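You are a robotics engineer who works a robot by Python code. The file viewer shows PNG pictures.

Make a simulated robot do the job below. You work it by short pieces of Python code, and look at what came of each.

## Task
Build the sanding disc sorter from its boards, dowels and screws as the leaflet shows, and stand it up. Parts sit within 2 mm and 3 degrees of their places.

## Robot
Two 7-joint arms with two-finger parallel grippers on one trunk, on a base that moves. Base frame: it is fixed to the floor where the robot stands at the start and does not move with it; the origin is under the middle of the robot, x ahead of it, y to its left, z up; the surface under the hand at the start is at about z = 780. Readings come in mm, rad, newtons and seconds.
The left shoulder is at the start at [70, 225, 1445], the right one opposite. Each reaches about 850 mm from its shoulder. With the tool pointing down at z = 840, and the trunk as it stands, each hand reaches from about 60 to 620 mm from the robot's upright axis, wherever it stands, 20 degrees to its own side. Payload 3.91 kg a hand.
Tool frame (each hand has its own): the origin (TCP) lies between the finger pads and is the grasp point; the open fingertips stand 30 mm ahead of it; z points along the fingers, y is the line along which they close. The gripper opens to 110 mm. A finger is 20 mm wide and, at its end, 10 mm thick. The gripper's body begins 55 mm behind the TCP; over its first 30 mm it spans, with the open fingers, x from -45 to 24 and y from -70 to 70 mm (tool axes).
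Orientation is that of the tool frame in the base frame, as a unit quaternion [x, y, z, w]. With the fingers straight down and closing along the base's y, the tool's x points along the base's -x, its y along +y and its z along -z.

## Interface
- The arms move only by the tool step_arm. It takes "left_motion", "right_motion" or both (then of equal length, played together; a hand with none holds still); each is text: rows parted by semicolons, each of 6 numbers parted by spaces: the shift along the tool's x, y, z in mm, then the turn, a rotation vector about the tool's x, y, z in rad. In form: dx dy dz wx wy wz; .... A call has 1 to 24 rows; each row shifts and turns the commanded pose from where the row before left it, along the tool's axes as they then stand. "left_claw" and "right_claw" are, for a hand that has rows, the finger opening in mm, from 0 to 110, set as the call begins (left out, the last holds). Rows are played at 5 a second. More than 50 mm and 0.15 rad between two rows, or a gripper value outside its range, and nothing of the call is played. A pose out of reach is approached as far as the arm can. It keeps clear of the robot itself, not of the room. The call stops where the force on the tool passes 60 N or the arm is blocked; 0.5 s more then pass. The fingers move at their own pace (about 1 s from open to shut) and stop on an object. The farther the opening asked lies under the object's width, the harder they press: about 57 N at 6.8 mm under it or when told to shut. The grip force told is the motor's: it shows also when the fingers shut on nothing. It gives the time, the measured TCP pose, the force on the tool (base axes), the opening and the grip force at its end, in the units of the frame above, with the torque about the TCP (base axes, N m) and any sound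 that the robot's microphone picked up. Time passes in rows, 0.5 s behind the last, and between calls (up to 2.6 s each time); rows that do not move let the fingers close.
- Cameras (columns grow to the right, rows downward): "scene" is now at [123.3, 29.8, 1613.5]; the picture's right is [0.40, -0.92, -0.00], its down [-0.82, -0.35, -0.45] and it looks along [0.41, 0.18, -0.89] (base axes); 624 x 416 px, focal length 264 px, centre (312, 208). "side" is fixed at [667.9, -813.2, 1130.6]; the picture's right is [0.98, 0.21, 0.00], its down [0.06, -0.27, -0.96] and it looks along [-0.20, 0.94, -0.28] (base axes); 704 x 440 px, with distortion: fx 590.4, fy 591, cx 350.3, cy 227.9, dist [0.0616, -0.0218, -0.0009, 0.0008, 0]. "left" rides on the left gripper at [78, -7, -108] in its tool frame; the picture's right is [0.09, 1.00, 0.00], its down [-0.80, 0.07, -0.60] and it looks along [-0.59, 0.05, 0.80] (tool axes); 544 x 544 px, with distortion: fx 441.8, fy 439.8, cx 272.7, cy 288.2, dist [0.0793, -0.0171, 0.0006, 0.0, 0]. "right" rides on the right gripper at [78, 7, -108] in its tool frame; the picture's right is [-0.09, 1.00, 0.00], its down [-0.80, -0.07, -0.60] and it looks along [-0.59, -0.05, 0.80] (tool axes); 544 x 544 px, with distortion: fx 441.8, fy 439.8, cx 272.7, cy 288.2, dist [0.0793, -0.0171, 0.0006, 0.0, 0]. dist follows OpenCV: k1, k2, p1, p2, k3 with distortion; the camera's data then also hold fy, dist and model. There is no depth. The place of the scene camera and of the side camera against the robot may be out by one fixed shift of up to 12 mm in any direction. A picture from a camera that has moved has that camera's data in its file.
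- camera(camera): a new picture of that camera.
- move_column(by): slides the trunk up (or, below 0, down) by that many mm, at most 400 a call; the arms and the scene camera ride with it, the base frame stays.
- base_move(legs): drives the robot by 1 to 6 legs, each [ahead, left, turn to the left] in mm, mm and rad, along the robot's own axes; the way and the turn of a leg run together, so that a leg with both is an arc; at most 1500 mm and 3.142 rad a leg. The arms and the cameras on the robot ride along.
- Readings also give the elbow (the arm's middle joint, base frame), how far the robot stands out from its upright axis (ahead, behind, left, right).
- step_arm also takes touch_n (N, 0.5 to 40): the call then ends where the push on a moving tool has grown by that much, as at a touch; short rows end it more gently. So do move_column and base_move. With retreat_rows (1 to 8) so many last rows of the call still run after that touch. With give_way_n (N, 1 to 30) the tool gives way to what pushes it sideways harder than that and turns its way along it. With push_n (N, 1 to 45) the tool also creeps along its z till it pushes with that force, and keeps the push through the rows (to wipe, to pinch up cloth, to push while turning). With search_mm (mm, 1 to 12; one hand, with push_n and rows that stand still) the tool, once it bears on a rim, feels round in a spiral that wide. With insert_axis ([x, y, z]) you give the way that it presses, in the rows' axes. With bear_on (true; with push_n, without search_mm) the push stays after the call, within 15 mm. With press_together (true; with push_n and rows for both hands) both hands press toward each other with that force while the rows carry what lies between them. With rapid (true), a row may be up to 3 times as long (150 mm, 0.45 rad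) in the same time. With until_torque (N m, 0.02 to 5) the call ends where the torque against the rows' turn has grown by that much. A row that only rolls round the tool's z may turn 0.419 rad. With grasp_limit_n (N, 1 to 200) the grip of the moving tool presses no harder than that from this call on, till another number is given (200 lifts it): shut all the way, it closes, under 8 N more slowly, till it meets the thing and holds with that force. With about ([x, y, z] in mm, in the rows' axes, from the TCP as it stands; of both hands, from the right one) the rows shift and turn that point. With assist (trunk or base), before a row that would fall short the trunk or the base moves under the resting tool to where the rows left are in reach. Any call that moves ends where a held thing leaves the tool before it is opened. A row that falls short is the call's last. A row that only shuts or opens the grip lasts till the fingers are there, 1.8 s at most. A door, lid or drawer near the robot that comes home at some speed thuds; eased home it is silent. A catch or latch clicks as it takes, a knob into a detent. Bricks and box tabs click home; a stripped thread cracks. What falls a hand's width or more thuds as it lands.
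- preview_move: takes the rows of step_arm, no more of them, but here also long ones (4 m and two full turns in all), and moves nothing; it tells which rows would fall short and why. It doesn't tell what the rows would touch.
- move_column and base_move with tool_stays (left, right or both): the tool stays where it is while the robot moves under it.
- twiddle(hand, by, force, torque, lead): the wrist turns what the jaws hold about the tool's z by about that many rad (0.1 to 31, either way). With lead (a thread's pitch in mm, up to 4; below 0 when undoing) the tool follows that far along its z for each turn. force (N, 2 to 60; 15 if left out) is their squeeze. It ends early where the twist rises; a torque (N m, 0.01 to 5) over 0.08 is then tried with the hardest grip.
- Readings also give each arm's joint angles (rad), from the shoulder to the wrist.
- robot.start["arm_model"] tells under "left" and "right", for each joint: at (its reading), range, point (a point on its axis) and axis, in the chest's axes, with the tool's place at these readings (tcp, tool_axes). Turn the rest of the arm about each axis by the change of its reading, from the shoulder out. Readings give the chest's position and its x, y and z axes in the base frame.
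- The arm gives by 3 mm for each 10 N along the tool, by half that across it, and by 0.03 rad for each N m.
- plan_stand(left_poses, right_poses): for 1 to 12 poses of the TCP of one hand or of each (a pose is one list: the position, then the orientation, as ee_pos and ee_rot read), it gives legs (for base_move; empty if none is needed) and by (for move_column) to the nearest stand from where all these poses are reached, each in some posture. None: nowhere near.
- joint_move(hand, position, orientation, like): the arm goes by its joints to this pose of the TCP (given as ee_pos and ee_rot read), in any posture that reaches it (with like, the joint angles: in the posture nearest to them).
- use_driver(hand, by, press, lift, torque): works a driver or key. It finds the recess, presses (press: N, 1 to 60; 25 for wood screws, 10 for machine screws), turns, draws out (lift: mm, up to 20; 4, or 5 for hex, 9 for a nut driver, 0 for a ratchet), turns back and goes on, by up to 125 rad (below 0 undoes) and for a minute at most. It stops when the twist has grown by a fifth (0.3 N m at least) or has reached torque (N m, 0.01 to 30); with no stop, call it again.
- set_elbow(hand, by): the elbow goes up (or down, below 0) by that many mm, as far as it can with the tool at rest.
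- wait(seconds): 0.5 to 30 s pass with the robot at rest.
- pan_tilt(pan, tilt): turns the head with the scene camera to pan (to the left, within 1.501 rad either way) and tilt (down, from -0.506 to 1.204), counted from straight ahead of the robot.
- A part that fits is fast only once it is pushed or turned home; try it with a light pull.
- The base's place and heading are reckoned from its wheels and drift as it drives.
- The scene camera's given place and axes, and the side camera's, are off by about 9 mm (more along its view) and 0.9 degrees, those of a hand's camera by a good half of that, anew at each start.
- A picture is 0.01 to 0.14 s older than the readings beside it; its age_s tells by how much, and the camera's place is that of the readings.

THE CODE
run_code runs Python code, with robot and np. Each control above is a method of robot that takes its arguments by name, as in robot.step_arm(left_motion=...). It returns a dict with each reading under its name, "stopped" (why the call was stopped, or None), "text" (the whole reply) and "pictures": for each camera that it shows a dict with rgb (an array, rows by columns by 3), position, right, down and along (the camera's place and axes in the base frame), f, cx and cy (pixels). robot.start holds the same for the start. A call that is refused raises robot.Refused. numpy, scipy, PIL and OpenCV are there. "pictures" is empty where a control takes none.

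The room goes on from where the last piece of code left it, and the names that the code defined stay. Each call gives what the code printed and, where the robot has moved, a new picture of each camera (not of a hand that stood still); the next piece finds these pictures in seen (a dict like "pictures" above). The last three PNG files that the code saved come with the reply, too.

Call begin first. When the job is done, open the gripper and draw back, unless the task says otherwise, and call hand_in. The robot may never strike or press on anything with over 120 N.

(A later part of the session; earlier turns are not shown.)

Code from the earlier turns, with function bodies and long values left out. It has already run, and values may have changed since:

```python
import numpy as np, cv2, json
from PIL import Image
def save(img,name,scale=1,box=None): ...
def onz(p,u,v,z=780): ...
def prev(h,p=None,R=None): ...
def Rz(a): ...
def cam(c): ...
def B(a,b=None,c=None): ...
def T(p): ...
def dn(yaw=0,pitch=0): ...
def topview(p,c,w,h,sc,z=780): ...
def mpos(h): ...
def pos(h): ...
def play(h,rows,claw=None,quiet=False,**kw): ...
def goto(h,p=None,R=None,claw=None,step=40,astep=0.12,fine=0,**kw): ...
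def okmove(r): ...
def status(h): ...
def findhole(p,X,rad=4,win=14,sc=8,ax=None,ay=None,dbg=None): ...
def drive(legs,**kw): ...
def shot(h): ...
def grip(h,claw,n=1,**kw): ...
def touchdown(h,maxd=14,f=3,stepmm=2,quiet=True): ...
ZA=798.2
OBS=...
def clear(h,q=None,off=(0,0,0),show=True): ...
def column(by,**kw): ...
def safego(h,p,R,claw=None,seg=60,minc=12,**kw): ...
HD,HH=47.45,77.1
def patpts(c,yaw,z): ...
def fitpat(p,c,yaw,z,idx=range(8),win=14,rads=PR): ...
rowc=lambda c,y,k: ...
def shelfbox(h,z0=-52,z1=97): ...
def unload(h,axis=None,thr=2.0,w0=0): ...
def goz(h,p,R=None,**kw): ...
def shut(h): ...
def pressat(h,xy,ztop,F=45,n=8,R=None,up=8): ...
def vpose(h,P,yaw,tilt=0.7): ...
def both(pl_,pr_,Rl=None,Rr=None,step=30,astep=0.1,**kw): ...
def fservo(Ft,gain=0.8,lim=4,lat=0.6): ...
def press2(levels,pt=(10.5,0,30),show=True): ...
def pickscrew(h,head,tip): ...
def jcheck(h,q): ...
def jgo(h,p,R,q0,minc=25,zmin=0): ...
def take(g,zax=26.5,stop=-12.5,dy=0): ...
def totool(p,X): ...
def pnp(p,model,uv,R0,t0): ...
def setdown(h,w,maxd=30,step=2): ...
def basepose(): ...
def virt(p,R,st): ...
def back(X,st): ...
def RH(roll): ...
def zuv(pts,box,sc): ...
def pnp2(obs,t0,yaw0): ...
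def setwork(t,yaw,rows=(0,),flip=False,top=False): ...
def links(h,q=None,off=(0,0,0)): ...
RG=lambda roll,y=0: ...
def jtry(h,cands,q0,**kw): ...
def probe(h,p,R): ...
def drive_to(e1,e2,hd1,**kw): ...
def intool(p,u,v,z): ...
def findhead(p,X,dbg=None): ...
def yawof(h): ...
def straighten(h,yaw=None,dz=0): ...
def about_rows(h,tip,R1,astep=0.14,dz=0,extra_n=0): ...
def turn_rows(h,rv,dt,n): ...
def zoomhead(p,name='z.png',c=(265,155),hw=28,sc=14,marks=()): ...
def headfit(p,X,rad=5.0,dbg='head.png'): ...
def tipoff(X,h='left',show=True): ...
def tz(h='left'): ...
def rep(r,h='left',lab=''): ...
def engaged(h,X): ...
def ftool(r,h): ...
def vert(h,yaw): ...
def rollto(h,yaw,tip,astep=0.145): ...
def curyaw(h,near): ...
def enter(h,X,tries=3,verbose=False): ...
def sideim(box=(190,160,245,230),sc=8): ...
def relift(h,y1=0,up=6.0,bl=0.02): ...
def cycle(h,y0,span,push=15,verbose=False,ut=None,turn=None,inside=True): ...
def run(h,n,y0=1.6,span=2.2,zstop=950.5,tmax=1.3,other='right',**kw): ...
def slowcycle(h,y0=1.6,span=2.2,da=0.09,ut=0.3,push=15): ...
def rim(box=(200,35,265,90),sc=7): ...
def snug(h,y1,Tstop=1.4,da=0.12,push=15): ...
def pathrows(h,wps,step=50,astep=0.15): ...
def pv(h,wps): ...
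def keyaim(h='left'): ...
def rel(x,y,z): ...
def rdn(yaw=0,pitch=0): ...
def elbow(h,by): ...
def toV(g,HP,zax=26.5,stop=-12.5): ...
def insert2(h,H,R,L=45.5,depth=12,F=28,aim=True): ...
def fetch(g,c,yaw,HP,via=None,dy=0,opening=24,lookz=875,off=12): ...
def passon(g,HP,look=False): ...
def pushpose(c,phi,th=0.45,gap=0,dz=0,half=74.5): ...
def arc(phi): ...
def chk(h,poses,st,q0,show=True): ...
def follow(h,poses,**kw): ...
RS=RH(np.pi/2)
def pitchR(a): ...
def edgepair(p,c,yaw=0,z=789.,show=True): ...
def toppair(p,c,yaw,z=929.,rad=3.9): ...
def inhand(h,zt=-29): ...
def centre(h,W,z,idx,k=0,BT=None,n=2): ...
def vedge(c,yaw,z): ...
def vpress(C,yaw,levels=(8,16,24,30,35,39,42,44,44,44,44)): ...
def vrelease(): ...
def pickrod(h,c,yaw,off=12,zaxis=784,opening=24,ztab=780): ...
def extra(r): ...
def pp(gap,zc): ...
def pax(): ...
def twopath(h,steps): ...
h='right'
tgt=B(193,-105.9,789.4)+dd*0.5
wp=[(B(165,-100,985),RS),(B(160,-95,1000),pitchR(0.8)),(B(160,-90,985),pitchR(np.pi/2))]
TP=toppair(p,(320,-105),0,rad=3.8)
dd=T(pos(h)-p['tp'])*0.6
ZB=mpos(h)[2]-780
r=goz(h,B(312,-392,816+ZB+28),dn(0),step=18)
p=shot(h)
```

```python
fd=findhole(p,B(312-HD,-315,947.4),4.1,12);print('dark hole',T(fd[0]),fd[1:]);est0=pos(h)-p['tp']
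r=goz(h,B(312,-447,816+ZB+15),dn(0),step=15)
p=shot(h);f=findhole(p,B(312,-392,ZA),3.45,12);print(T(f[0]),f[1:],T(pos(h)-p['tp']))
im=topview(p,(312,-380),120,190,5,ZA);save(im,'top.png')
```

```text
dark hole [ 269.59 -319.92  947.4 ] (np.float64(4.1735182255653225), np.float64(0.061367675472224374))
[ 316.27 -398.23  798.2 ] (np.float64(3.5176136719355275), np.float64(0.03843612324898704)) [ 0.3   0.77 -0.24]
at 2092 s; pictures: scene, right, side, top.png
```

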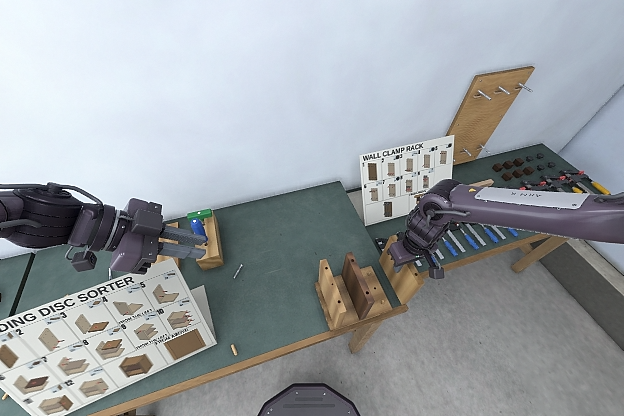

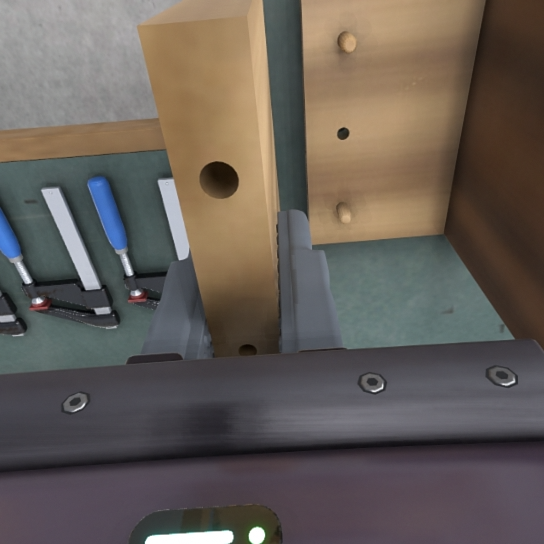

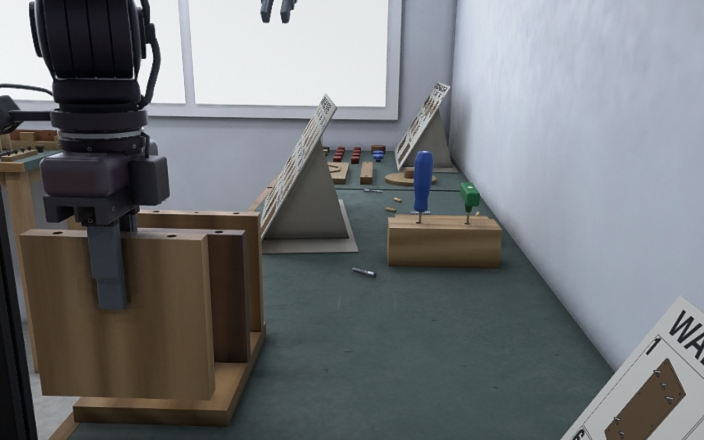

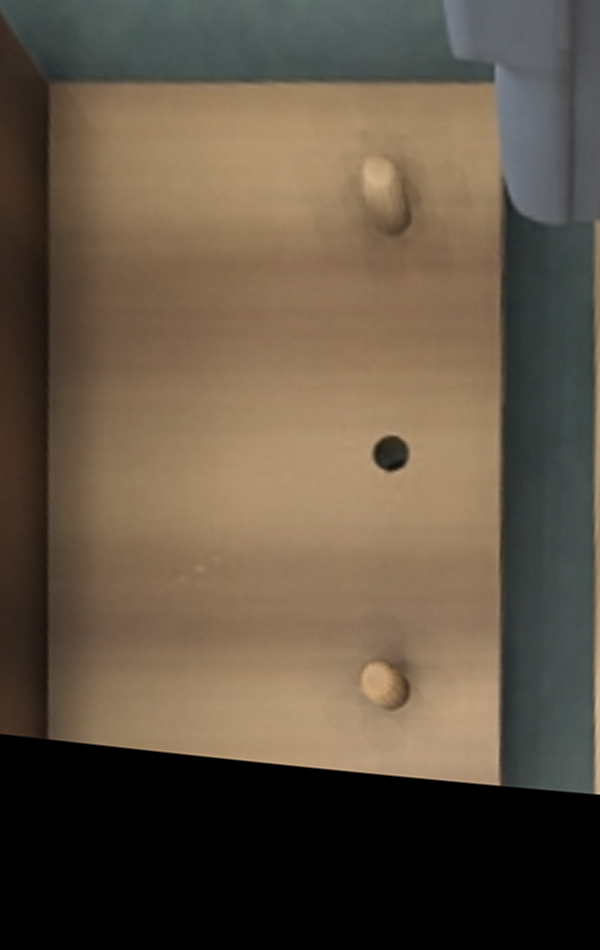

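```python
BT=np.array([-0.7,0,ZB]);YW=-0.004
r=goz(h,B(316.2,-397.6,816+ZB+15),dn(YW),step=15)
r=goz(h,B(316.2,-397.6,819.5+ZB),dn(YW),step=8)
for i in range(2):
    p=shot(h);fd=findhole(p,B(269.6,-320,947.4),4.1,12)
    c=T(fd[0])[:2]+Rz(YW)[:2,:2]@[HD,-HH]+[-0.3,0.0];bt=p['tp']+p['tR']@BT;d=B(c[0],c[1],bt[2])-bt;print('off',T(d).round(2),T(p['tR'][:,2]))
    if np.linalg.norm(d)<0.5: break
    r=goto(h,pos(h)+d*0.8)
r=touchdown(h,10,3,1.0);print('bottom at touch %.1f'%(mpos(h)[2]-ZB));status(h)
r=play(h,[[0]*6]*6,push_n=15);print('15 N: bottom %.1f'%(mpos(h)[2]-ZB));status(h);inhand(h)
```

```text
Traceback (most recent call last):
  File "code192", line 6, in <module>
    c=T(fd[0])[:2]+Rz(YW)[:2,:2]@[HD,-HH]+[-0.3,0.0];bt=p['tp']+p['tR']@BT;d=B(c[0],c[1],bt[2])-bt;print('off',T(d).round(2),T(p['tR'][:,2]))
        ~~^^^
TypeError: 'NoneType' object is not subscriptable
at 2095 s; pictures: scene, right, side
```

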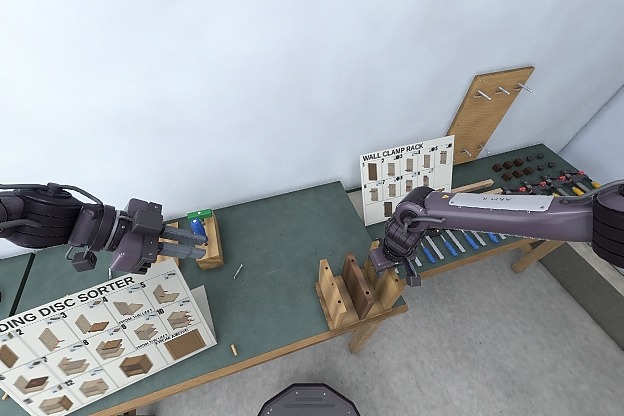

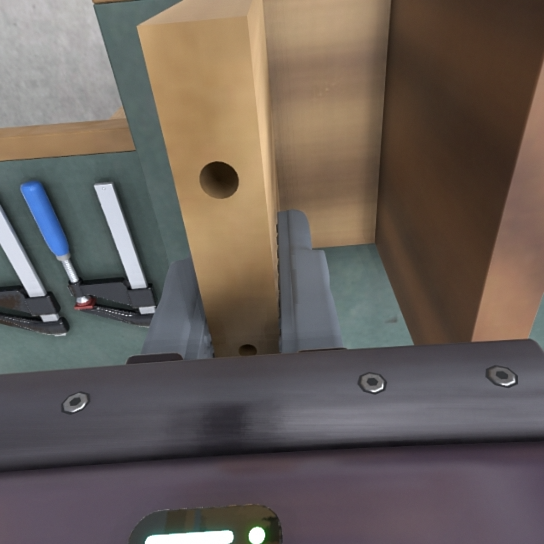

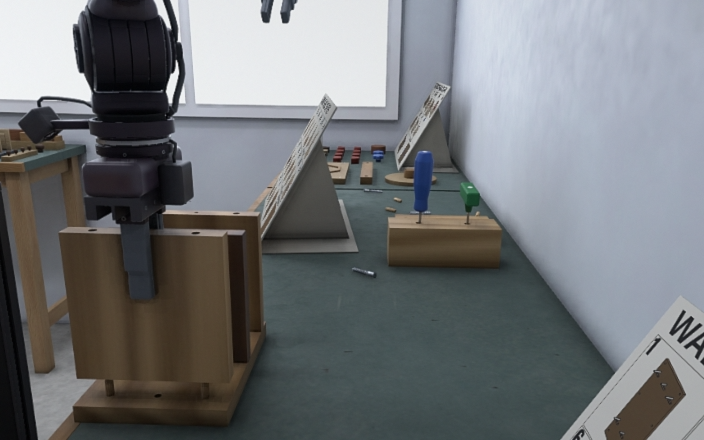

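```python
p=shot(h);bt=p['tp']+p['tR']@BT
save(topview(p,(380,-340),40,40,15,ZA),'top.png');print('bottom centre',T(bt),'corner',T(onz(p,376,243,ZA)),'expected',T(bt)[:2]+Rz(YW)[:2,:2]@[74.5,HH-9])
r=touchdown(h,10,3,1.0);print('bottom at touch %.1f'%(mpos(h)[2]-ZB));status(h)
r=play(h,[[0]*6]*6,push_n=15);print('15 N: bottom %.1f'%(mpos(h)[2]-ZB));status(h);inhand(h)
```

```text
bottom centre [ 317.37 -397.53  820.19] corner [ 392.04 -327.59  798.2 ] expected [ 392.14 -329.73]
bottom at touch 813.7
right T [ 315.95 -396.58  933.5 ] q [1.307, 0.635, -2.03, 1.443, -0.927, -0.138, 2.084] elb [ 118. -517. 1371.] F [-0.5  0.6 -4.5] M [ 0.1  -0.06  0.01] gap 17.7 57.1
15 N: bottom 810.0
right T [ 317.3  -397.01  929.8 ] q [1.299, 0.621, -2.028, 1.422, -0.929, -0.136, 2.079] elb [ 120. -519. 1368.] F [-2.2 -0.  12.2] M [0.05 0.15 0.02] gap 17.7 56.9
hole in tool [ 46.51  -0.02 -29.  ] (np.float64(3.8419985030571584), np.float64(0.018975389668567568))
at 2099 s; pictures: scene, right, side, top.png
```

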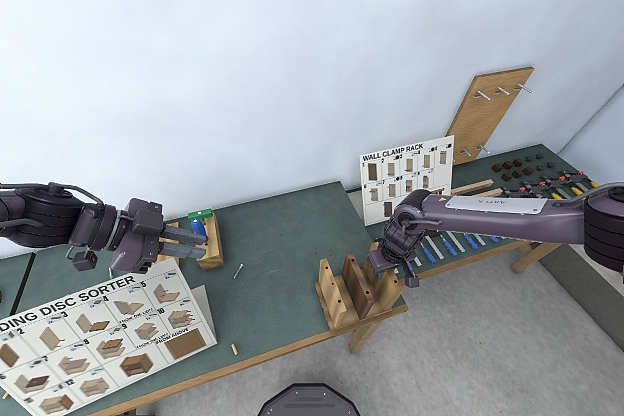

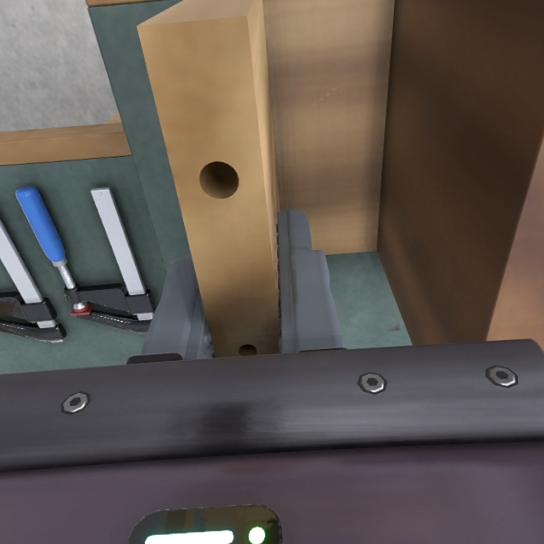

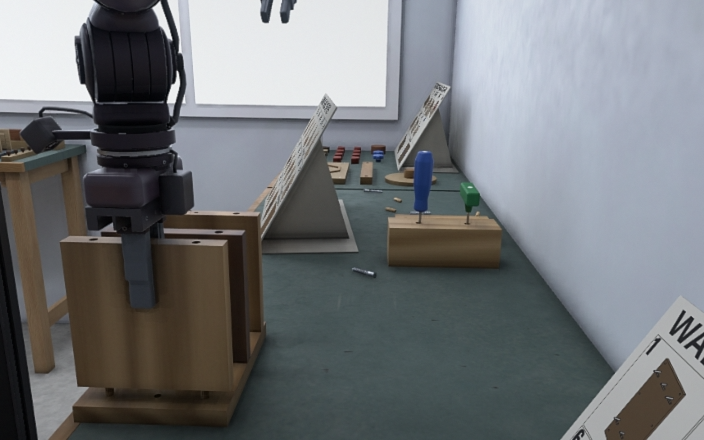

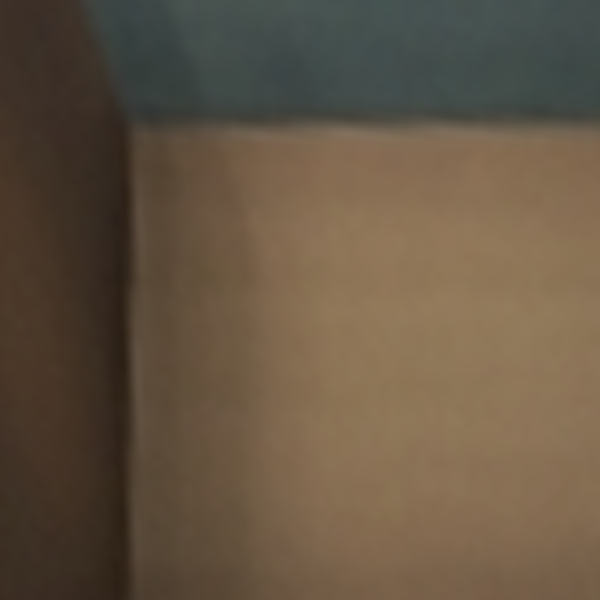

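```python
r=play(h,[[0]*6]*8,push_n=33);print('33 N: bottom %.1f'%(mpos(h)[2]-ZB));status(h)
unload(h);r=grip(h,40,4);status(h)
r=goz(h,pos(h)+[0,0,90],step=15)
setwork(np.array([317,-243,780]),-0.004,rows=(0,1,2))
r=goto('right',pos('right')+B(0,0,45),dn(0.6),claw=0)
r=drive([[0,0,0.31]]);status('right');clear('right')
r=drive_to(-90,-385,0);status('left');status('right')
P=B(317,-397,957+45)
pr,Rr=vpose('right',P,0);pl,Rl=vpose('left',P,0)
assert safego('right',pr+B(0,-30,10),Rr);status('right')
assert safego('left',pl+B(0,50,25),Rl,claw=100);status('left')
C,yw=vedge((317,-395),-0.004,957)
```

```text
33 N: bottom 807.0
right T [ 317.27 -395.99  926.8 ] q [1.286, 0.611, -2.025, 1.396, -0.923, -0.127, 2.066] elb [ 122. -517. 1363.] F [-5.7 -1.6 30.7] M [ 0.03  0.28 -0.04] gap 17.7 56.5
right T [ 316.31 -397.81  925.  ] q [1.285, 0.627, -2.019, 1.421, -0.923, -0.147, 2.07] elb [ 115. -522. 1366.] F [-0.5  0.1  0.9] M [0.   0.02 0.01] gap 39.8 0.0
base [-63.17 -57.91] hd -0.006 []
right T [ 401.9  -270.69 1059.1 ] q [1.62, 0.756, -2.03, 1.735, -1.145, -0.031, 1.63] elb [ 236. -477. 1448.] F [ 0.   0.  -0.1] M [-0.03  0.   -0.01] gap 0.0 43.7
right clear [(82, 'finger', 'work'), (85, 'finger', 'work'), (153, 'body', 'work')]
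base [ -87.39 -379.91] hd -0.002 []
left T [ 301.25 -162.18 1201.5 ] q [0.777, 1.632, -0.986, 2.224, -0.742, 0.417, 0.969] elb [ -13.  143. 1453.] F [-0.4  0.4  1.6] M [-0.03  0.01 -0.01] gap 18.4 0.1
right T [ 374.69 -593.61 1060.5 ] q [1.62, 0.756, -2.03, 1.735, -1.145, -0.031, 1.63] elb [ 213. -799. 1446.] F [ 0.3  0.2 -0.3] M [-0.01 -0.01  0.  ] gap 0.0 43.7
right T [ 317.01 -437.95 1041.53] q [1.381, 0.86, -2.007, 1.887, -0.478, 0.129, 0.923] elb [ 186. -821. 1390.] F [-0.4 -0.5  0.2] M [-0.02 -0.01  0.01] gap 0.0 43.5
left T [ 316.6  -335.92 1056.63] q [0.775, 0.843, -1.18, 1.876, -0.953, -0.063, 0.731] elb [ 139.   55. 1290.] F [-0.4  0.3  0.7] M [ 0.02 -0.   -0.01] gap 99.8 0.1
edge holes [ 268.32 -393.06  957.1 ] [ 363.15 -393.85  957.04]
at 2122 s; pictures: scene, right, left, side
```

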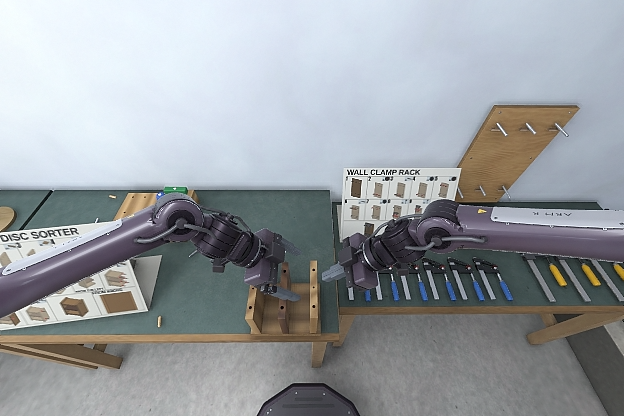

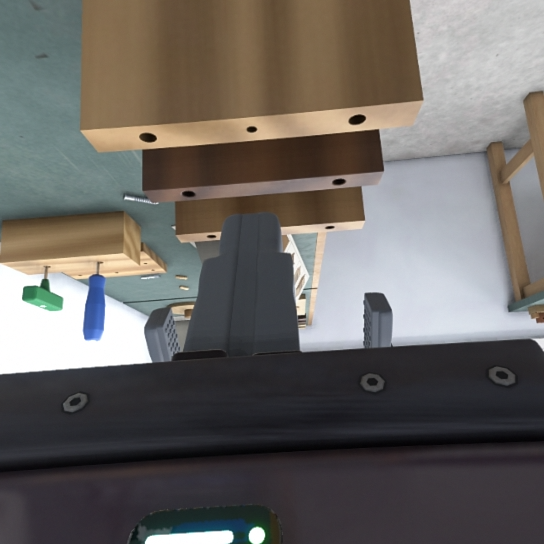

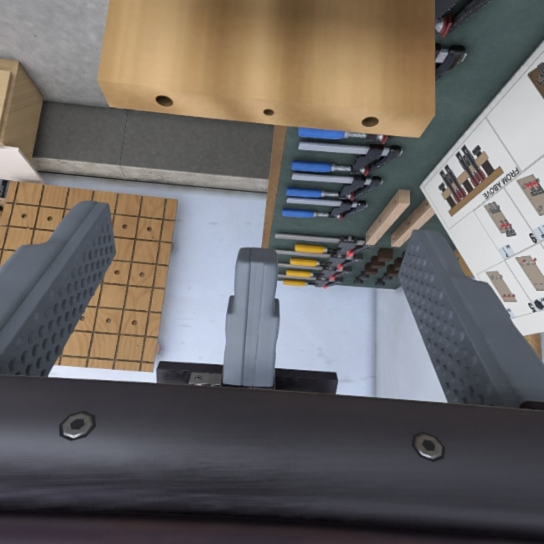

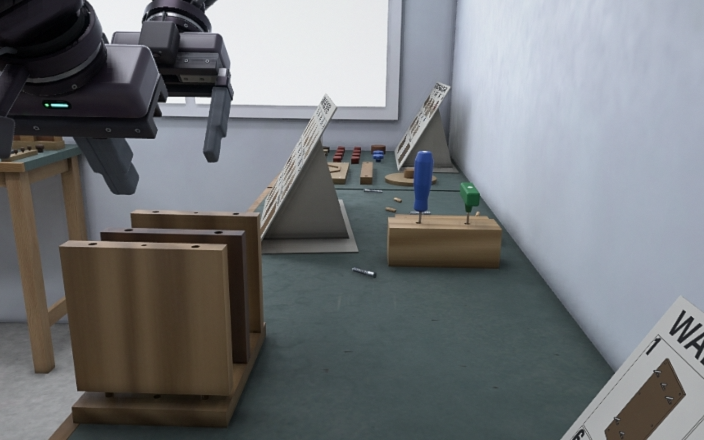

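```python
vpress(C,yw,levels=(8,16,24,30,35,39,42,44,44,44,44,45,45,45,45,45,45,45))
vrelease()
C,yw=vedge(C[:2],yw,947)
s2=cam('side');save(s2['rgb'],'d.png',5,box=(50,330,260,435))
```

```text
left touch [ 316.13 -394.15  956.23]
right touch [ 316.68 -394.18  955.7 ]
8 l z 956.3 F [-0. -0. -0.] r z 955.5 F [-1.  0.  4.]
16 l z 955.4 F [0. 3. 8.] r z 955.5 F [-1. -2.  8.]
24 l z 955.3 F [ 0.  6. 16.] r z 955.5 F [ 0. -4. 13.]
30 l z 955.4 F [ 1.  6. 18.] r z 955.3 F [-2. -5. 18.]
35 l z 953.1 F [-1.  8. 22.] r z 952.3 F [-2. -9. 22.]
39 l z 952.1 F [-1.  8. 25.] r z 950.7 F [-3. -9. 25.]
42 l z 950.5 F [-1.  9. 28.] r z 950.0 F [ -2. -10.  29.]
44 l z 949.7 F [-3. 11. 29.] r z 949.2 F [ -1. -12.  31.]
44 l z 950.2 F [-4. 10. 34.] r z 947.9 F [-0. -9. 32.]
44 l z 946.9 F [-1. 11. 33.] r z 947.1 F [ -1. -11.  35.]
44 l z 947.4 F [-1. 10. 35.] r z 945.9 F [ -1. -11.  35.]
45 l z 947.2 F [-0.  9. 37.] r z 945.8 F [ -2. -10.  38.]
45 l z 947.2 F [-1.  9. 38.] r z 945.8 F [ -0. -10.  37.]
45 l z 947.1 F [-0.  9. 41.] r z 945.7 F [-1. -8. 39.]
45 l z 947.2 F [-0.  8. 42.] r z 945.6 F [-1. -8. 41.]
45 l z 947.2 F [-1.  7. 40.] r z 945.7 F [-1. -8. 43.]
45 l z 947.2 F [-1.  5. 41.] r z 945.7 F [ 0. -6. 42.]
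45 l z 947.2 F [ 0.  6. 45.] r z 945.7 F [ 0. -5. 42.]
after [array([ 315.61, -393.93,  947.3 ]), array([ 315.86, -392.17,  945.73])]
edge holes [ 269.31 -395.51  947.8 ] [ 364.3  -394.85  947.68]
at 2146 s; pictures: scene, right, left, side, d.png
```

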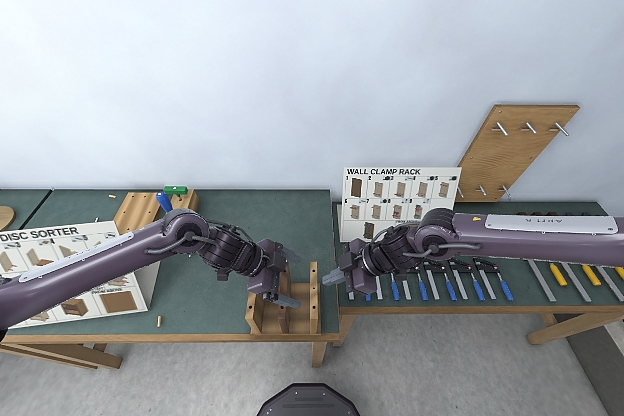

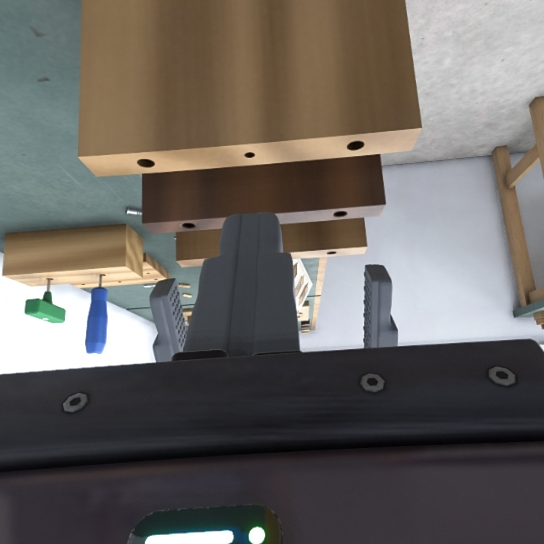

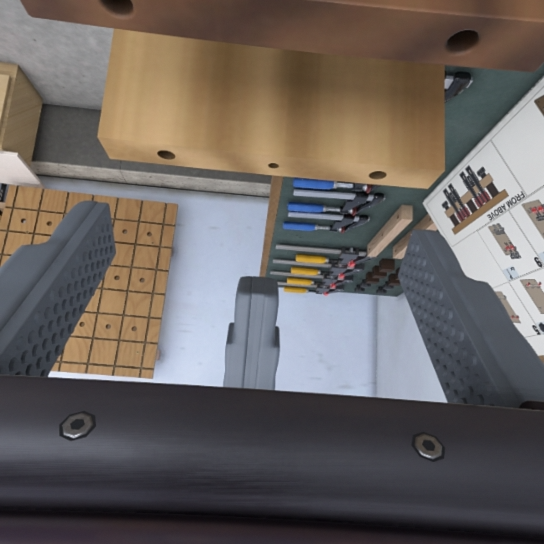

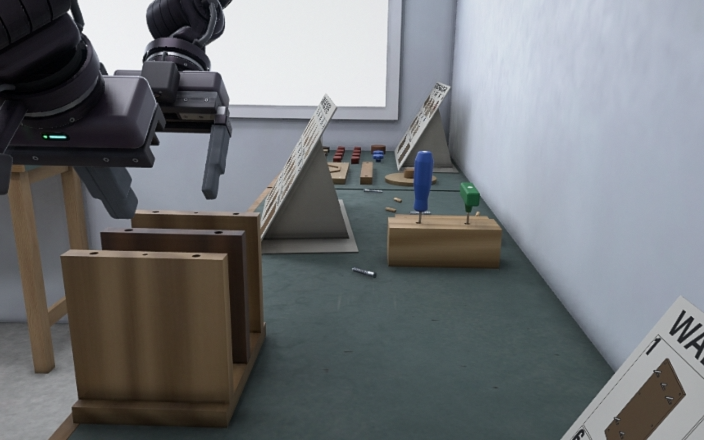

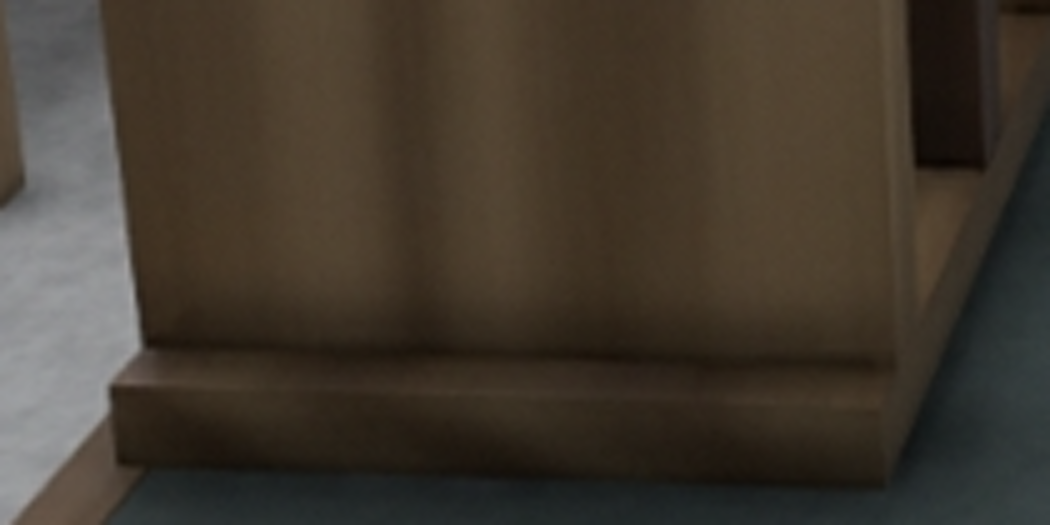

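```python
r=both(pos('left')+B(0,20,50),pos('right')+B(0,-10,50),step=20)
assert safego('left',rel(390,220,1200),dn(-1.3,0.8),claw=20)
assert safego('right',B(260,-480,1070),dn(1.0,0.2),claw=80)
r=drive_to(-27,-25,0);status('right');clear('right');clear('left')
r=drive([[0,0,-0.815]]);status('right');status('left')
assert safego('right',B(290,-318,1060),dn(0),claw=110);status('right')
RT_=[3.8,2.5,3.8,4.1,4.1,3.8,2.5,3.8]
p=shot('right');W=fitpat(p,(316,-318),0,947.4,rads=RT_)
```

```text
base [-30.57 -33.23] hd -0.001 []
right T [ 320.65 -134.6  1070.2 ] q [1.545, 0.754, -1.972, 2.203, -1.04, -0.34, 1.925] elb [ 268. -449. 1423.] F [ 0.  -1.1  0.2] M [-0.02 -0.01 -0.01] gap 80.0 0.0
right clear [(118, 'finger', 'work'), (153, 'finger', 'work'), (176, 'body', 'work')]
left clear [(149, 'finger', 'leaf'), (168, 'finger', 'leaf'), (186, 'body', 'leaf')]
base [-27.55 -32.72] hd -0.81 []
right T [ 138.99 -351.91 1070.8 ] q [1.545, 0.75, -1.97, 2.201, -1.042, -0.34, 1.927] elb [-122. -537. 1421.] F [ 0.7  0.5 -0.1] M [-0.04 -0.   -0.01] gap 80.0 0.1
left T [ 398.18 -162.71 1199.5 ] q [0.777, 1.642, -0.984, 2.236, -0.73, 0.405, 0.986] elb [ 405.  273. 1448.] F [-0.4  0.1 -0.3] M [ 0.01 -0.   -0.01] gap 19.7 0.0
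right T [ 290.26 -318.28 1059.77] q [1.497, 0.094, -1.866, 1.503, -1.264, -0.054, 2.171] elb [  56. -461. 1414.] F [-0.1 -0.6  0. ] M [-0.01  0.01  0.03] gap 110.0 0.0
pattern n=8 [ 316.72 -320.12] yaw 0.0034 res 0.22 scale 1.0018
at 2165 s; pictures: scene, right, left, side
```

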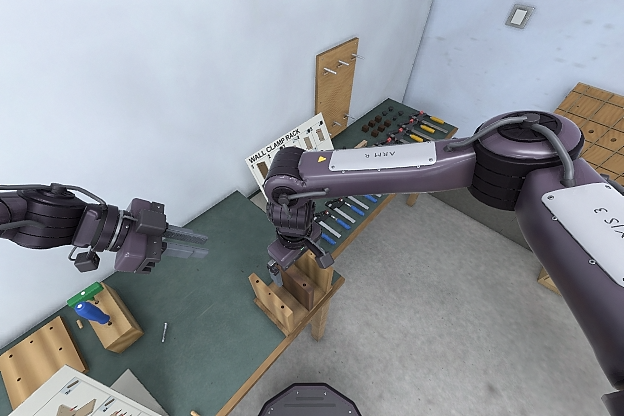

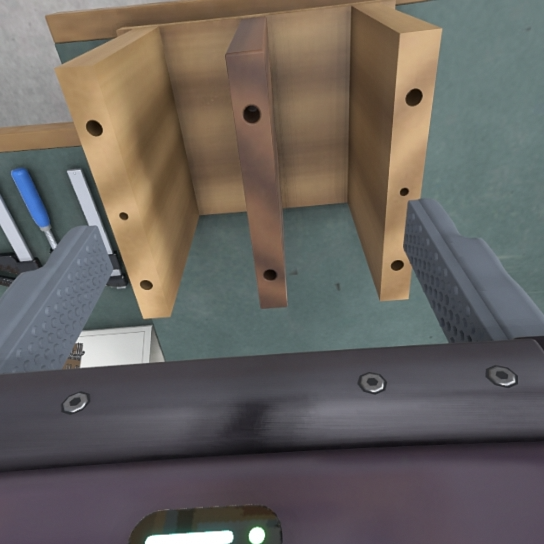

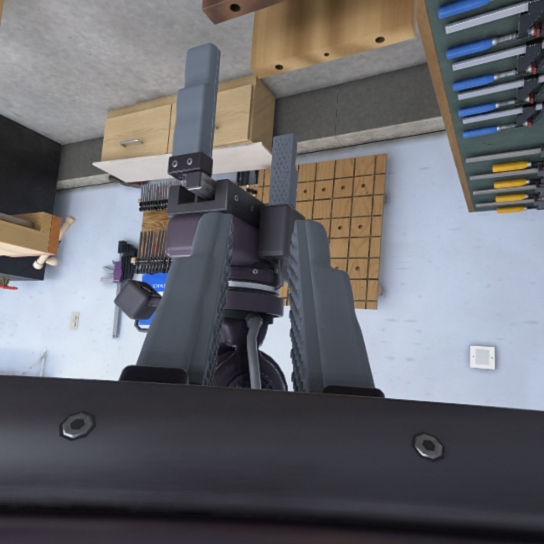

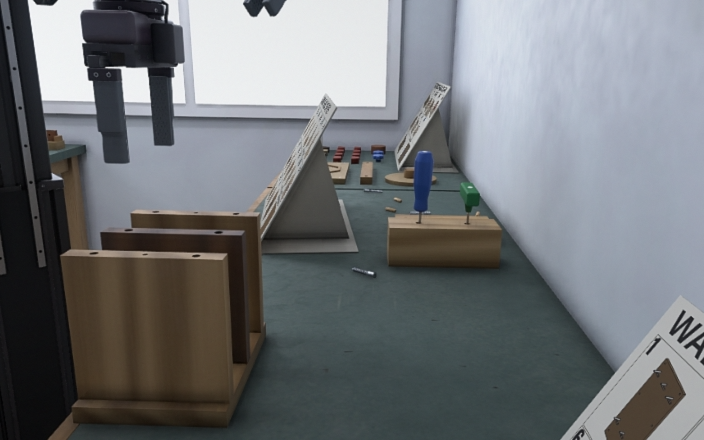

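```python
def setw(W,rows=(0,1,2),**kw):
    c_=rowc(W[0],W[1],1);setwork(np.array([c_[0],c_[1],780]),W[1],rows=rows,**kw)
setw(W);h='right'
QH=[-0.08,0.154,-0.457,0.728,-0.597,0.934,-0.396]
assert safego(h,B(140,-370,1030),dn(0,0.3),claw=44)
assert safego(h,B(120,-360,950),dn(0,1.0));status(h)
try: r=jgo(h,B(130,-330,900),RH(0),QH,minc=40)
except Exception as e: print('no',e)
status(h)
```

```text
right T [ 120.05 -360.01  949.77] q [0.778, 0.998, -2.157, 1.869, 0.63, -0.159, 0.853] elb [-239. -488. 1309.] F [-0.   0.6 -0.4] M [0.   0.01 0.  ] gap 43.5 0.1
jgo right [-0.36  0.3  -0.26  1.2  -0.65  0.77 -0.3 ] err 0.0 (-9, 'finger', 'work') [ 143. -357.  900.] [ 276. -273.  944.]
no not safe
right T [ 120.05 -360.01  949.77] q [0.778, 0.998, -2.157, 1.869, 0.63, -0.159, 0.853] elb [-239. -488. 1309.] F [-0.   0.6 -0.4] M [0.   0.01 0.  ] gap 43.5 0.1
at 2172 s; pictures: scene, right, side
```

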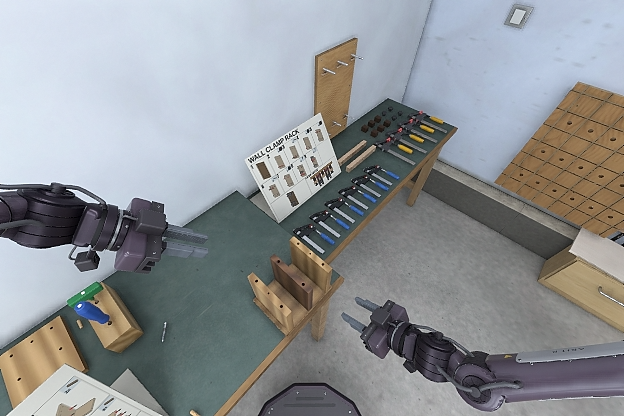

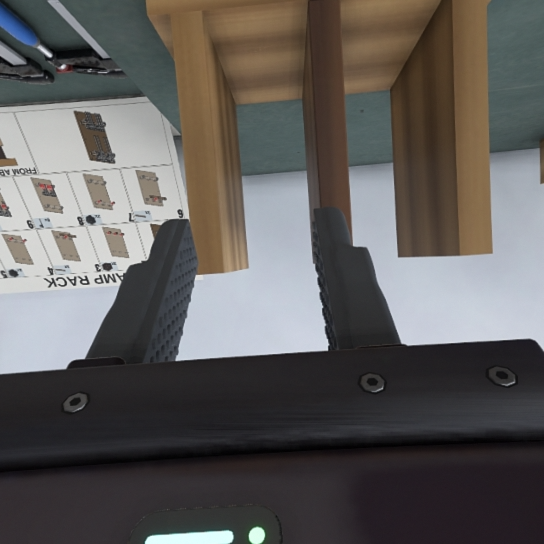

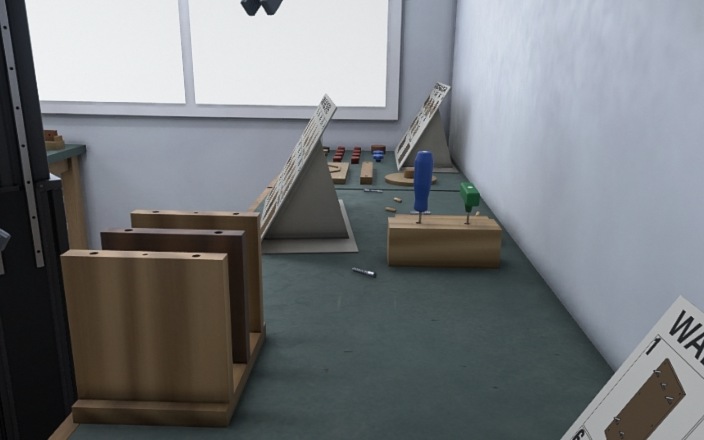

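```python
assert safego(h,B(130,-345,920),dn(0,1.3));status(h)
elbow(h,-250)
elbow(h,-100)
assert safego(h,B(150,-320,880),RH(0));status(h)
GZ=845.
def flipwp(e1,e2,z,a0,a1): return [(B(e1,e2,z),RH(a)) for a in np.linspace(a0,a1,9)[1:]]
print(pv(h,[(B(190,-320,GZ),RH(0)),(B(292,-320,GZ),RH(0)),(B(292,-320,940),RH(0))]+flipwp(292,-320,940,0,np.pi)+[(B(326,-320,882),RH(np.pi)),(B(220,-320,882),RH(np.pi))]))
```

```text
right T [ 129.89 -345.19  919.95] q [0.525, 0.782, -2.091, 1.494, 0.988, 0.141, 0.909] elb [-217. -450. 1244.] F [-0.2  0.3  0.1] M [0.03 0.04 0.  ] gap 43.5 0.1
['right hand out of reach, approached as far as the arm can: row 1']
right T [ 129.78 -345.71  919.3 ] q [-0.522, 0.358, -0.199, 1.571, -0.52, 0.346, -0.105] elb [-304. -217. 1184.] F [ 0.1 -0.  -0.8] M [ 0.02  0.01 -0.01] gap 43.5 0.0
['right hand out of reach, approached as far as the arm can: row 1']
right T [ 129.94 -345.33  919.4 ] q [-0.513, 0.052, 0.145, 1.504, -0.93, 0.173, -0.382] elb [-247. -154. 1172.] F [-0.7  0.6  0.9] M [ 0.02 -0.   -0.01] gap 43.5 0.0
right T [ 150.69 -320.06  879.8 ] q [-0.265, 0.106, -0.031, 0.963, -1.021, 0.648, -0.649] elb [-207. -217. 1148.] F [0.2 0.1 0.9] M [ 0.01 -0.    0.  ] gap 43.5 0.1
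every row is in reach
at 2178 s; pictures: scene, right, side
```

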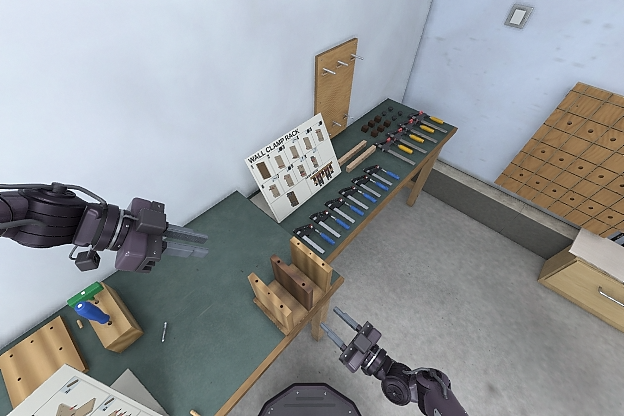

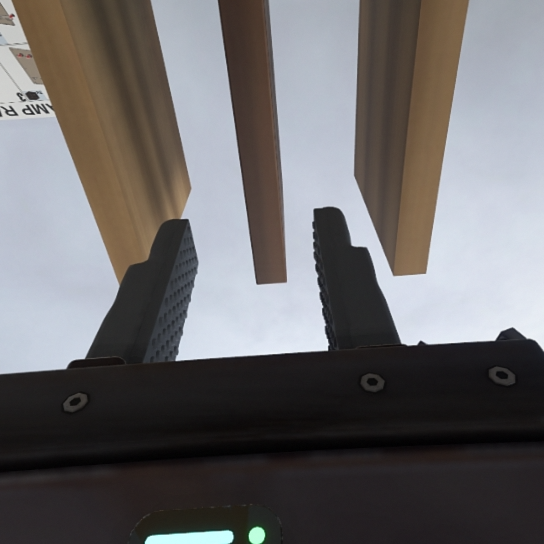

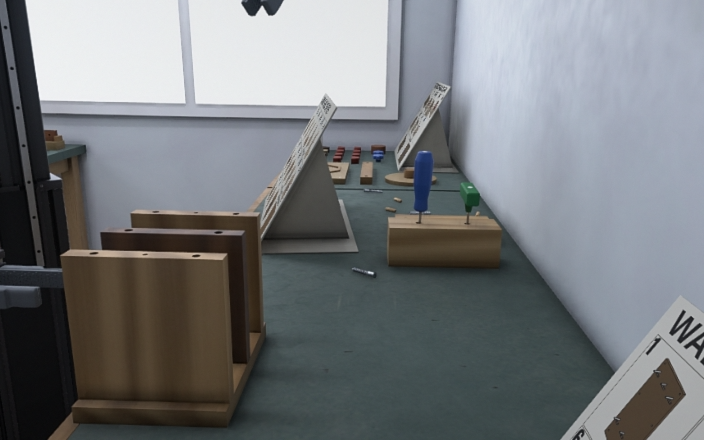

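```python
RW=RG(0,W[1])
r=goto(h,B(195,W[0][1],GZ),RW,claw=40,step=15,fine=1)
r=goto(h,B(W[0][0]-74.5+49,W[0][1],GZ),RW,step=8,touch_n=4);status(h);assert okmove(r)
r=goto(h,pos(h),RW)
r=grip(h,0,3);status(h)
ref=cam('right')['rgb'].copy()
r=goto(h,pos(h)+[0,0,12],None,step=3);status(h)
r=goto(h,pos(h)+[0,0,18],None,step=5);status(h)
im=cam('right')['rgb'];Image.fromarray(np.hstack([ref,im])).save('cmp.png')
```

```text
right T [ 291.02 -320.36  845.15] q [0.269, -0.058, -0.506, 0.269, -0.592, 0.991, -0.428] elb [ -61. -288. 1156.] F [0.4 0.4 0.7] M [-0.02  0.   -0.01] gap 39.5 0.0
right T [ 290.64 -320.24  845.18] q [0.265, -0.058, -0.501, 0.272, -0.597, 0.986, -0.433] elb [ -57. -288. 1159.] F [-5.5  2.5  4.9] M [-0.01 -0.88  0.18] gap 18.0 57.2
right T [ 290.65 -320.35  857.14] q [0.14, -0.016, -0.393, 0.52, -0.646, 0.815, -0.466] elb [ -95. -271. 1147.] F [  0.2   0.7 -12.1] M [-0.03  0.35  0.  ] gap 17.8 57.0
right T [ 290.42 -320.33  874.93] q [0.042, -0.023, -0.258, 0.695, -0.737, 0.667, -0.531] elb [-114. -256. 1142.] F [ -0.   -0.3 -13.3] M [ 0.01  0.29 -0.05] gap 17.8 56.9
at 2190 s; pictures: scene, right, side, cmp.png
```

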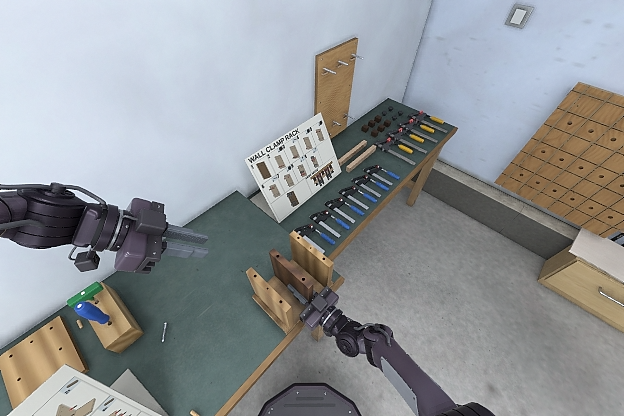

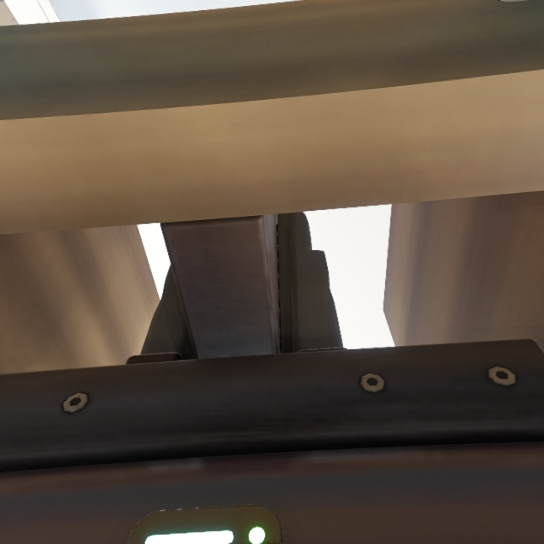

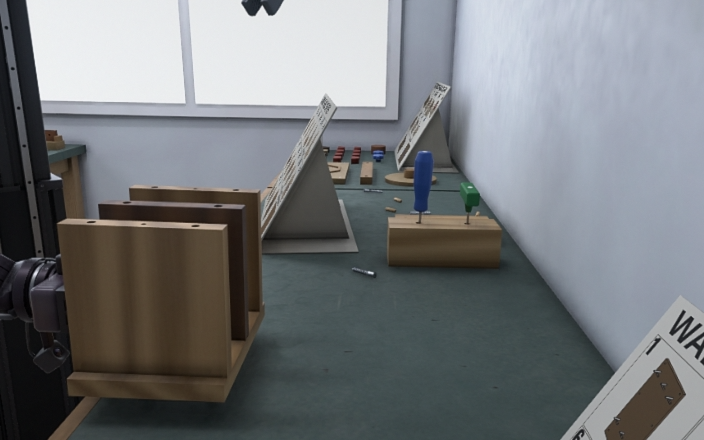

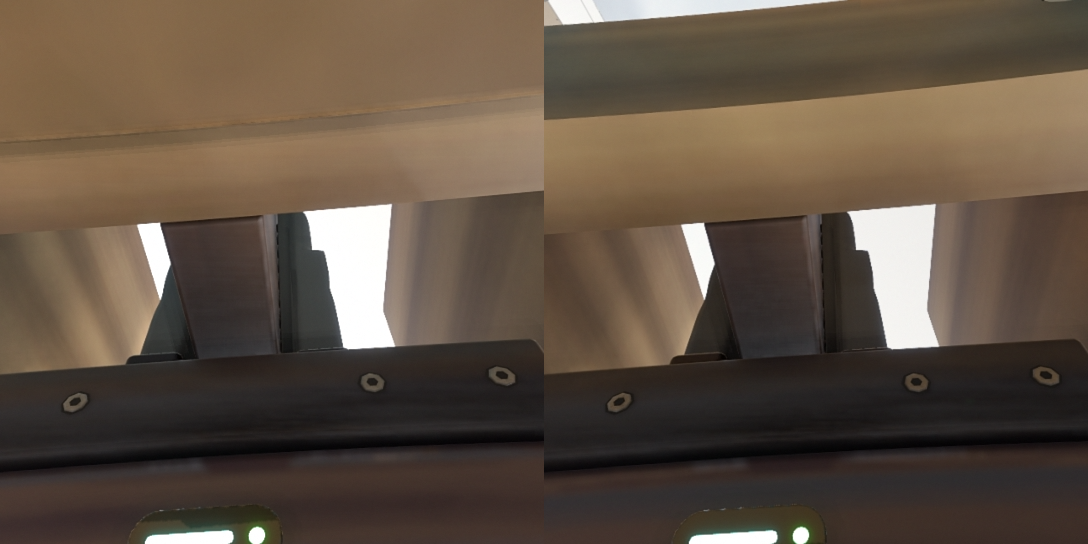

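```python
r=goto(h,B(292,-320,943),RH(0),step=10);status(h)
for a in np.linspace(0,np.pi,5)[1:]:
    r=goto(h,B(292,-320,943),RH(a),astep=0.06);status(h);assert okmove(r)
r=goto(h,B(326,-325,905),RH(np.pi),step=8,fine=1);status(h)
im=cam('right')['rgb'];Image.fromarray(np.hstack([ref,im])).save('cmp.png')
```

```text
right T [ 292.05 -320.44  943.05] q [-0.185, -0.049, -0.148, 1.166, -0.745, 0.407, -0.436] elb [-155. -200. 1142.] F [  0.5  -0.7 -12.4] M [-0.04  0.33 -0.01] gap 17.8 56.3
right T [ 292.18 -320.01  943.32] q [-0.168, 0.075, -0.358, 1.215, -0.515, 0.489, -1.03] elb [-178. -228. 1143.] F [ -0.4  -0.6 -13.5] M [0.   0.33 0.01] gap 17.8 56.7
right T [ 292.23 -319.99  943.22] q [-0.133, 0.169, -0.541, 1.239, -0.284, 0.541, -1.642] elb [-190. -247. 1145.] F [ -0.2  -0.4 -12. ] M [-0.01  0.37 -0.02] gap 17.8 57.0
right T [ 292.14 -320.1   943.2 ] q [-0.059, 0.272, -0.761, 1.25, -0.028, 0.564, -2.222] elb [-195. -281. 1151.] F [  0.3   0.  -12.6] M [0.03 0.31 0.01] gap 17.8 57.0
right T [ 291.71 -320.54  943.15] q [0.037, 0.349, -0.983, 1.244, 0.218, 0.55, -2.801] elb [-192. -313. 1156.] F [  0.2   0.1 -12.1] M [-0.02  0.35  0.01] gap 17.8 56.8
right T [ 326.12 -324.98  904.87] q [0.166, 0.175, -1.052, 0.904, 0.291, 0.663, -2.73] elb [-127. -304. 1149.] F [ -0.1  -0.3 -12.1] M [ 0.01  0.33 -0.04] gap 17.8 57.0
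at 2206 s; pictures: scene, right, side, cmp.png
```

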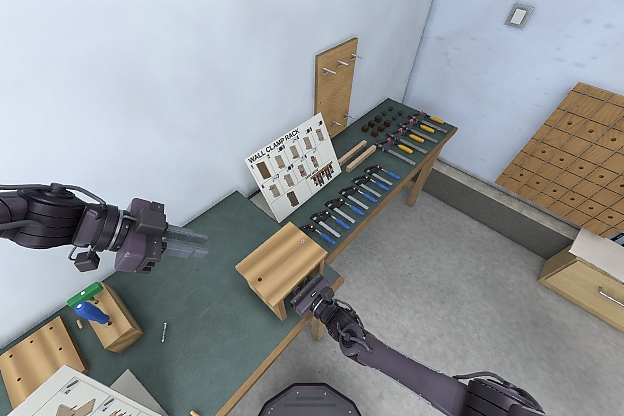

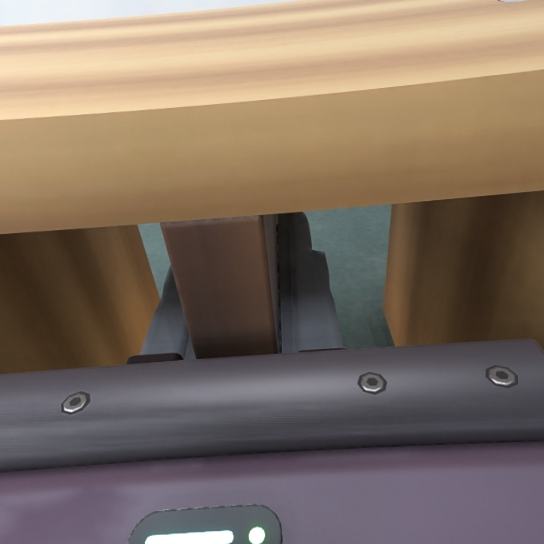

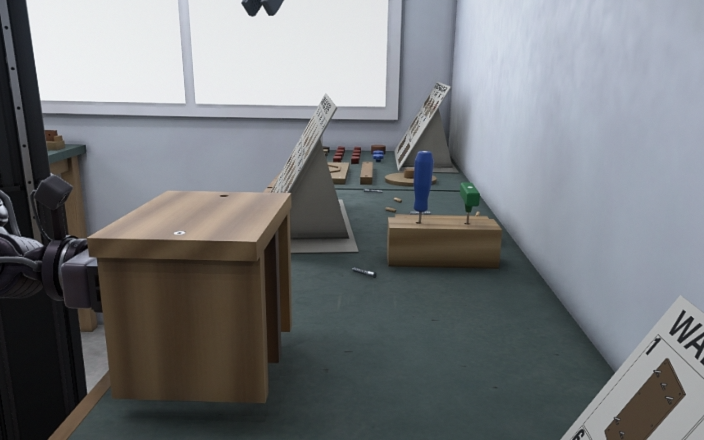

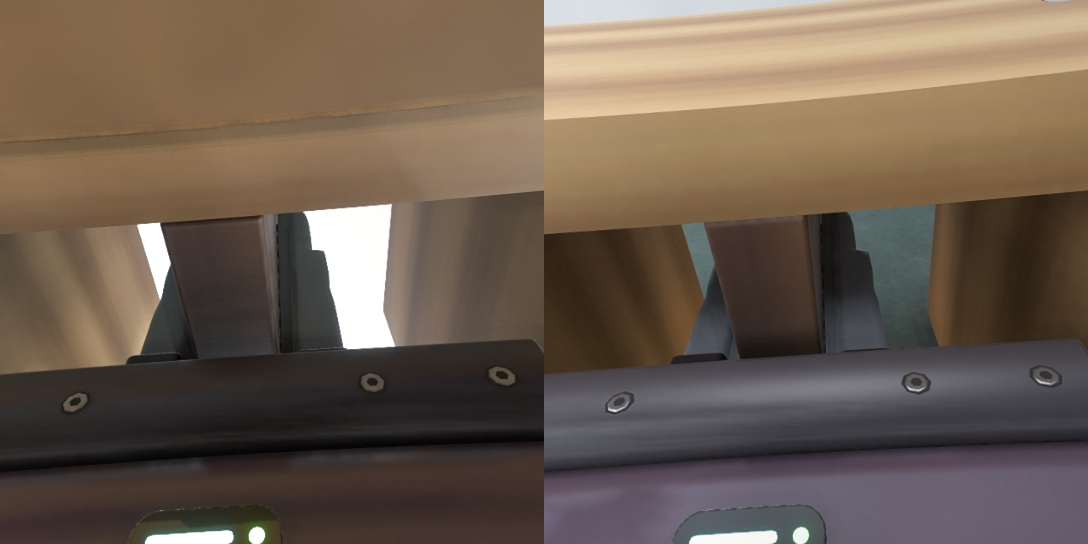

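```python
r=drive_to(-30,40,-0.815);status(h)
print(prev(h,B(326,-335,882),RH(np.pi)))
r=goto(h,B(326,-335,905),RH(np.pi),step=10,fine=1);status(h);assert okmove(r)
r=goto(h,B(326,-335,890),RH(np.pi),step=5)
setdown(h,12.5,step=1.5);status(h)
W=(np.array([T(pos(h))[0]+25.5,T(pos(h))[1]]),0.0)
c_=rowc(W[0],W[1],-1);setwork(np.array([c_[0],c_[1],780]),0,rows=(0,1,2),flip=True);print(OBS['work'].min(0),OBS['work'].max(0))
clear('left')
```

```text
base [-32.57  37.56] hd -0.814 []
right T [ 325.53 -252.6   905.1 ] q [0.164, 0.173, -1.049, 0.899, 0.291, 0.674, -2.723] elb [-133. -234. 1148.] F [ -0.3   0.  -12.6] M [0.   0.32 0.  ] gap 17.8 56.8
every row is in reach
right T [ 325.78 -335.1   905.5 ] q [0.284, 0.209, -1.014, 0.777, 0.225, 0.745, -2.635] elb [-114. -266. 1162.] F [ -0.7  -0.8 -12.4] M [ 0.02  0.36 -0.02] gap 17.8 57.1
set down [ 325.58 -335.74  882.5 ] Fz -0.99
right T [ 325.58 -335.74  882.5 ] q [0.34, 0.065, -0.976, 0.478, 0.225, 0.915, -2.646] elb [ -74. -249. 1163.] F [ 3.   0.1 -4.5] M [ 0.03 -0.66  0.02] gap 18.1 57.2
[ 276.58 -434.34  780.  ] [ 425.58 -237.14  947.  ]
left clear [(178, 'cam', 'leaf'), (227, 'neck', 'leaf'), (241, 'body', 'leaf')]
at 2220 s; pictures: scene, right, left, side
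```

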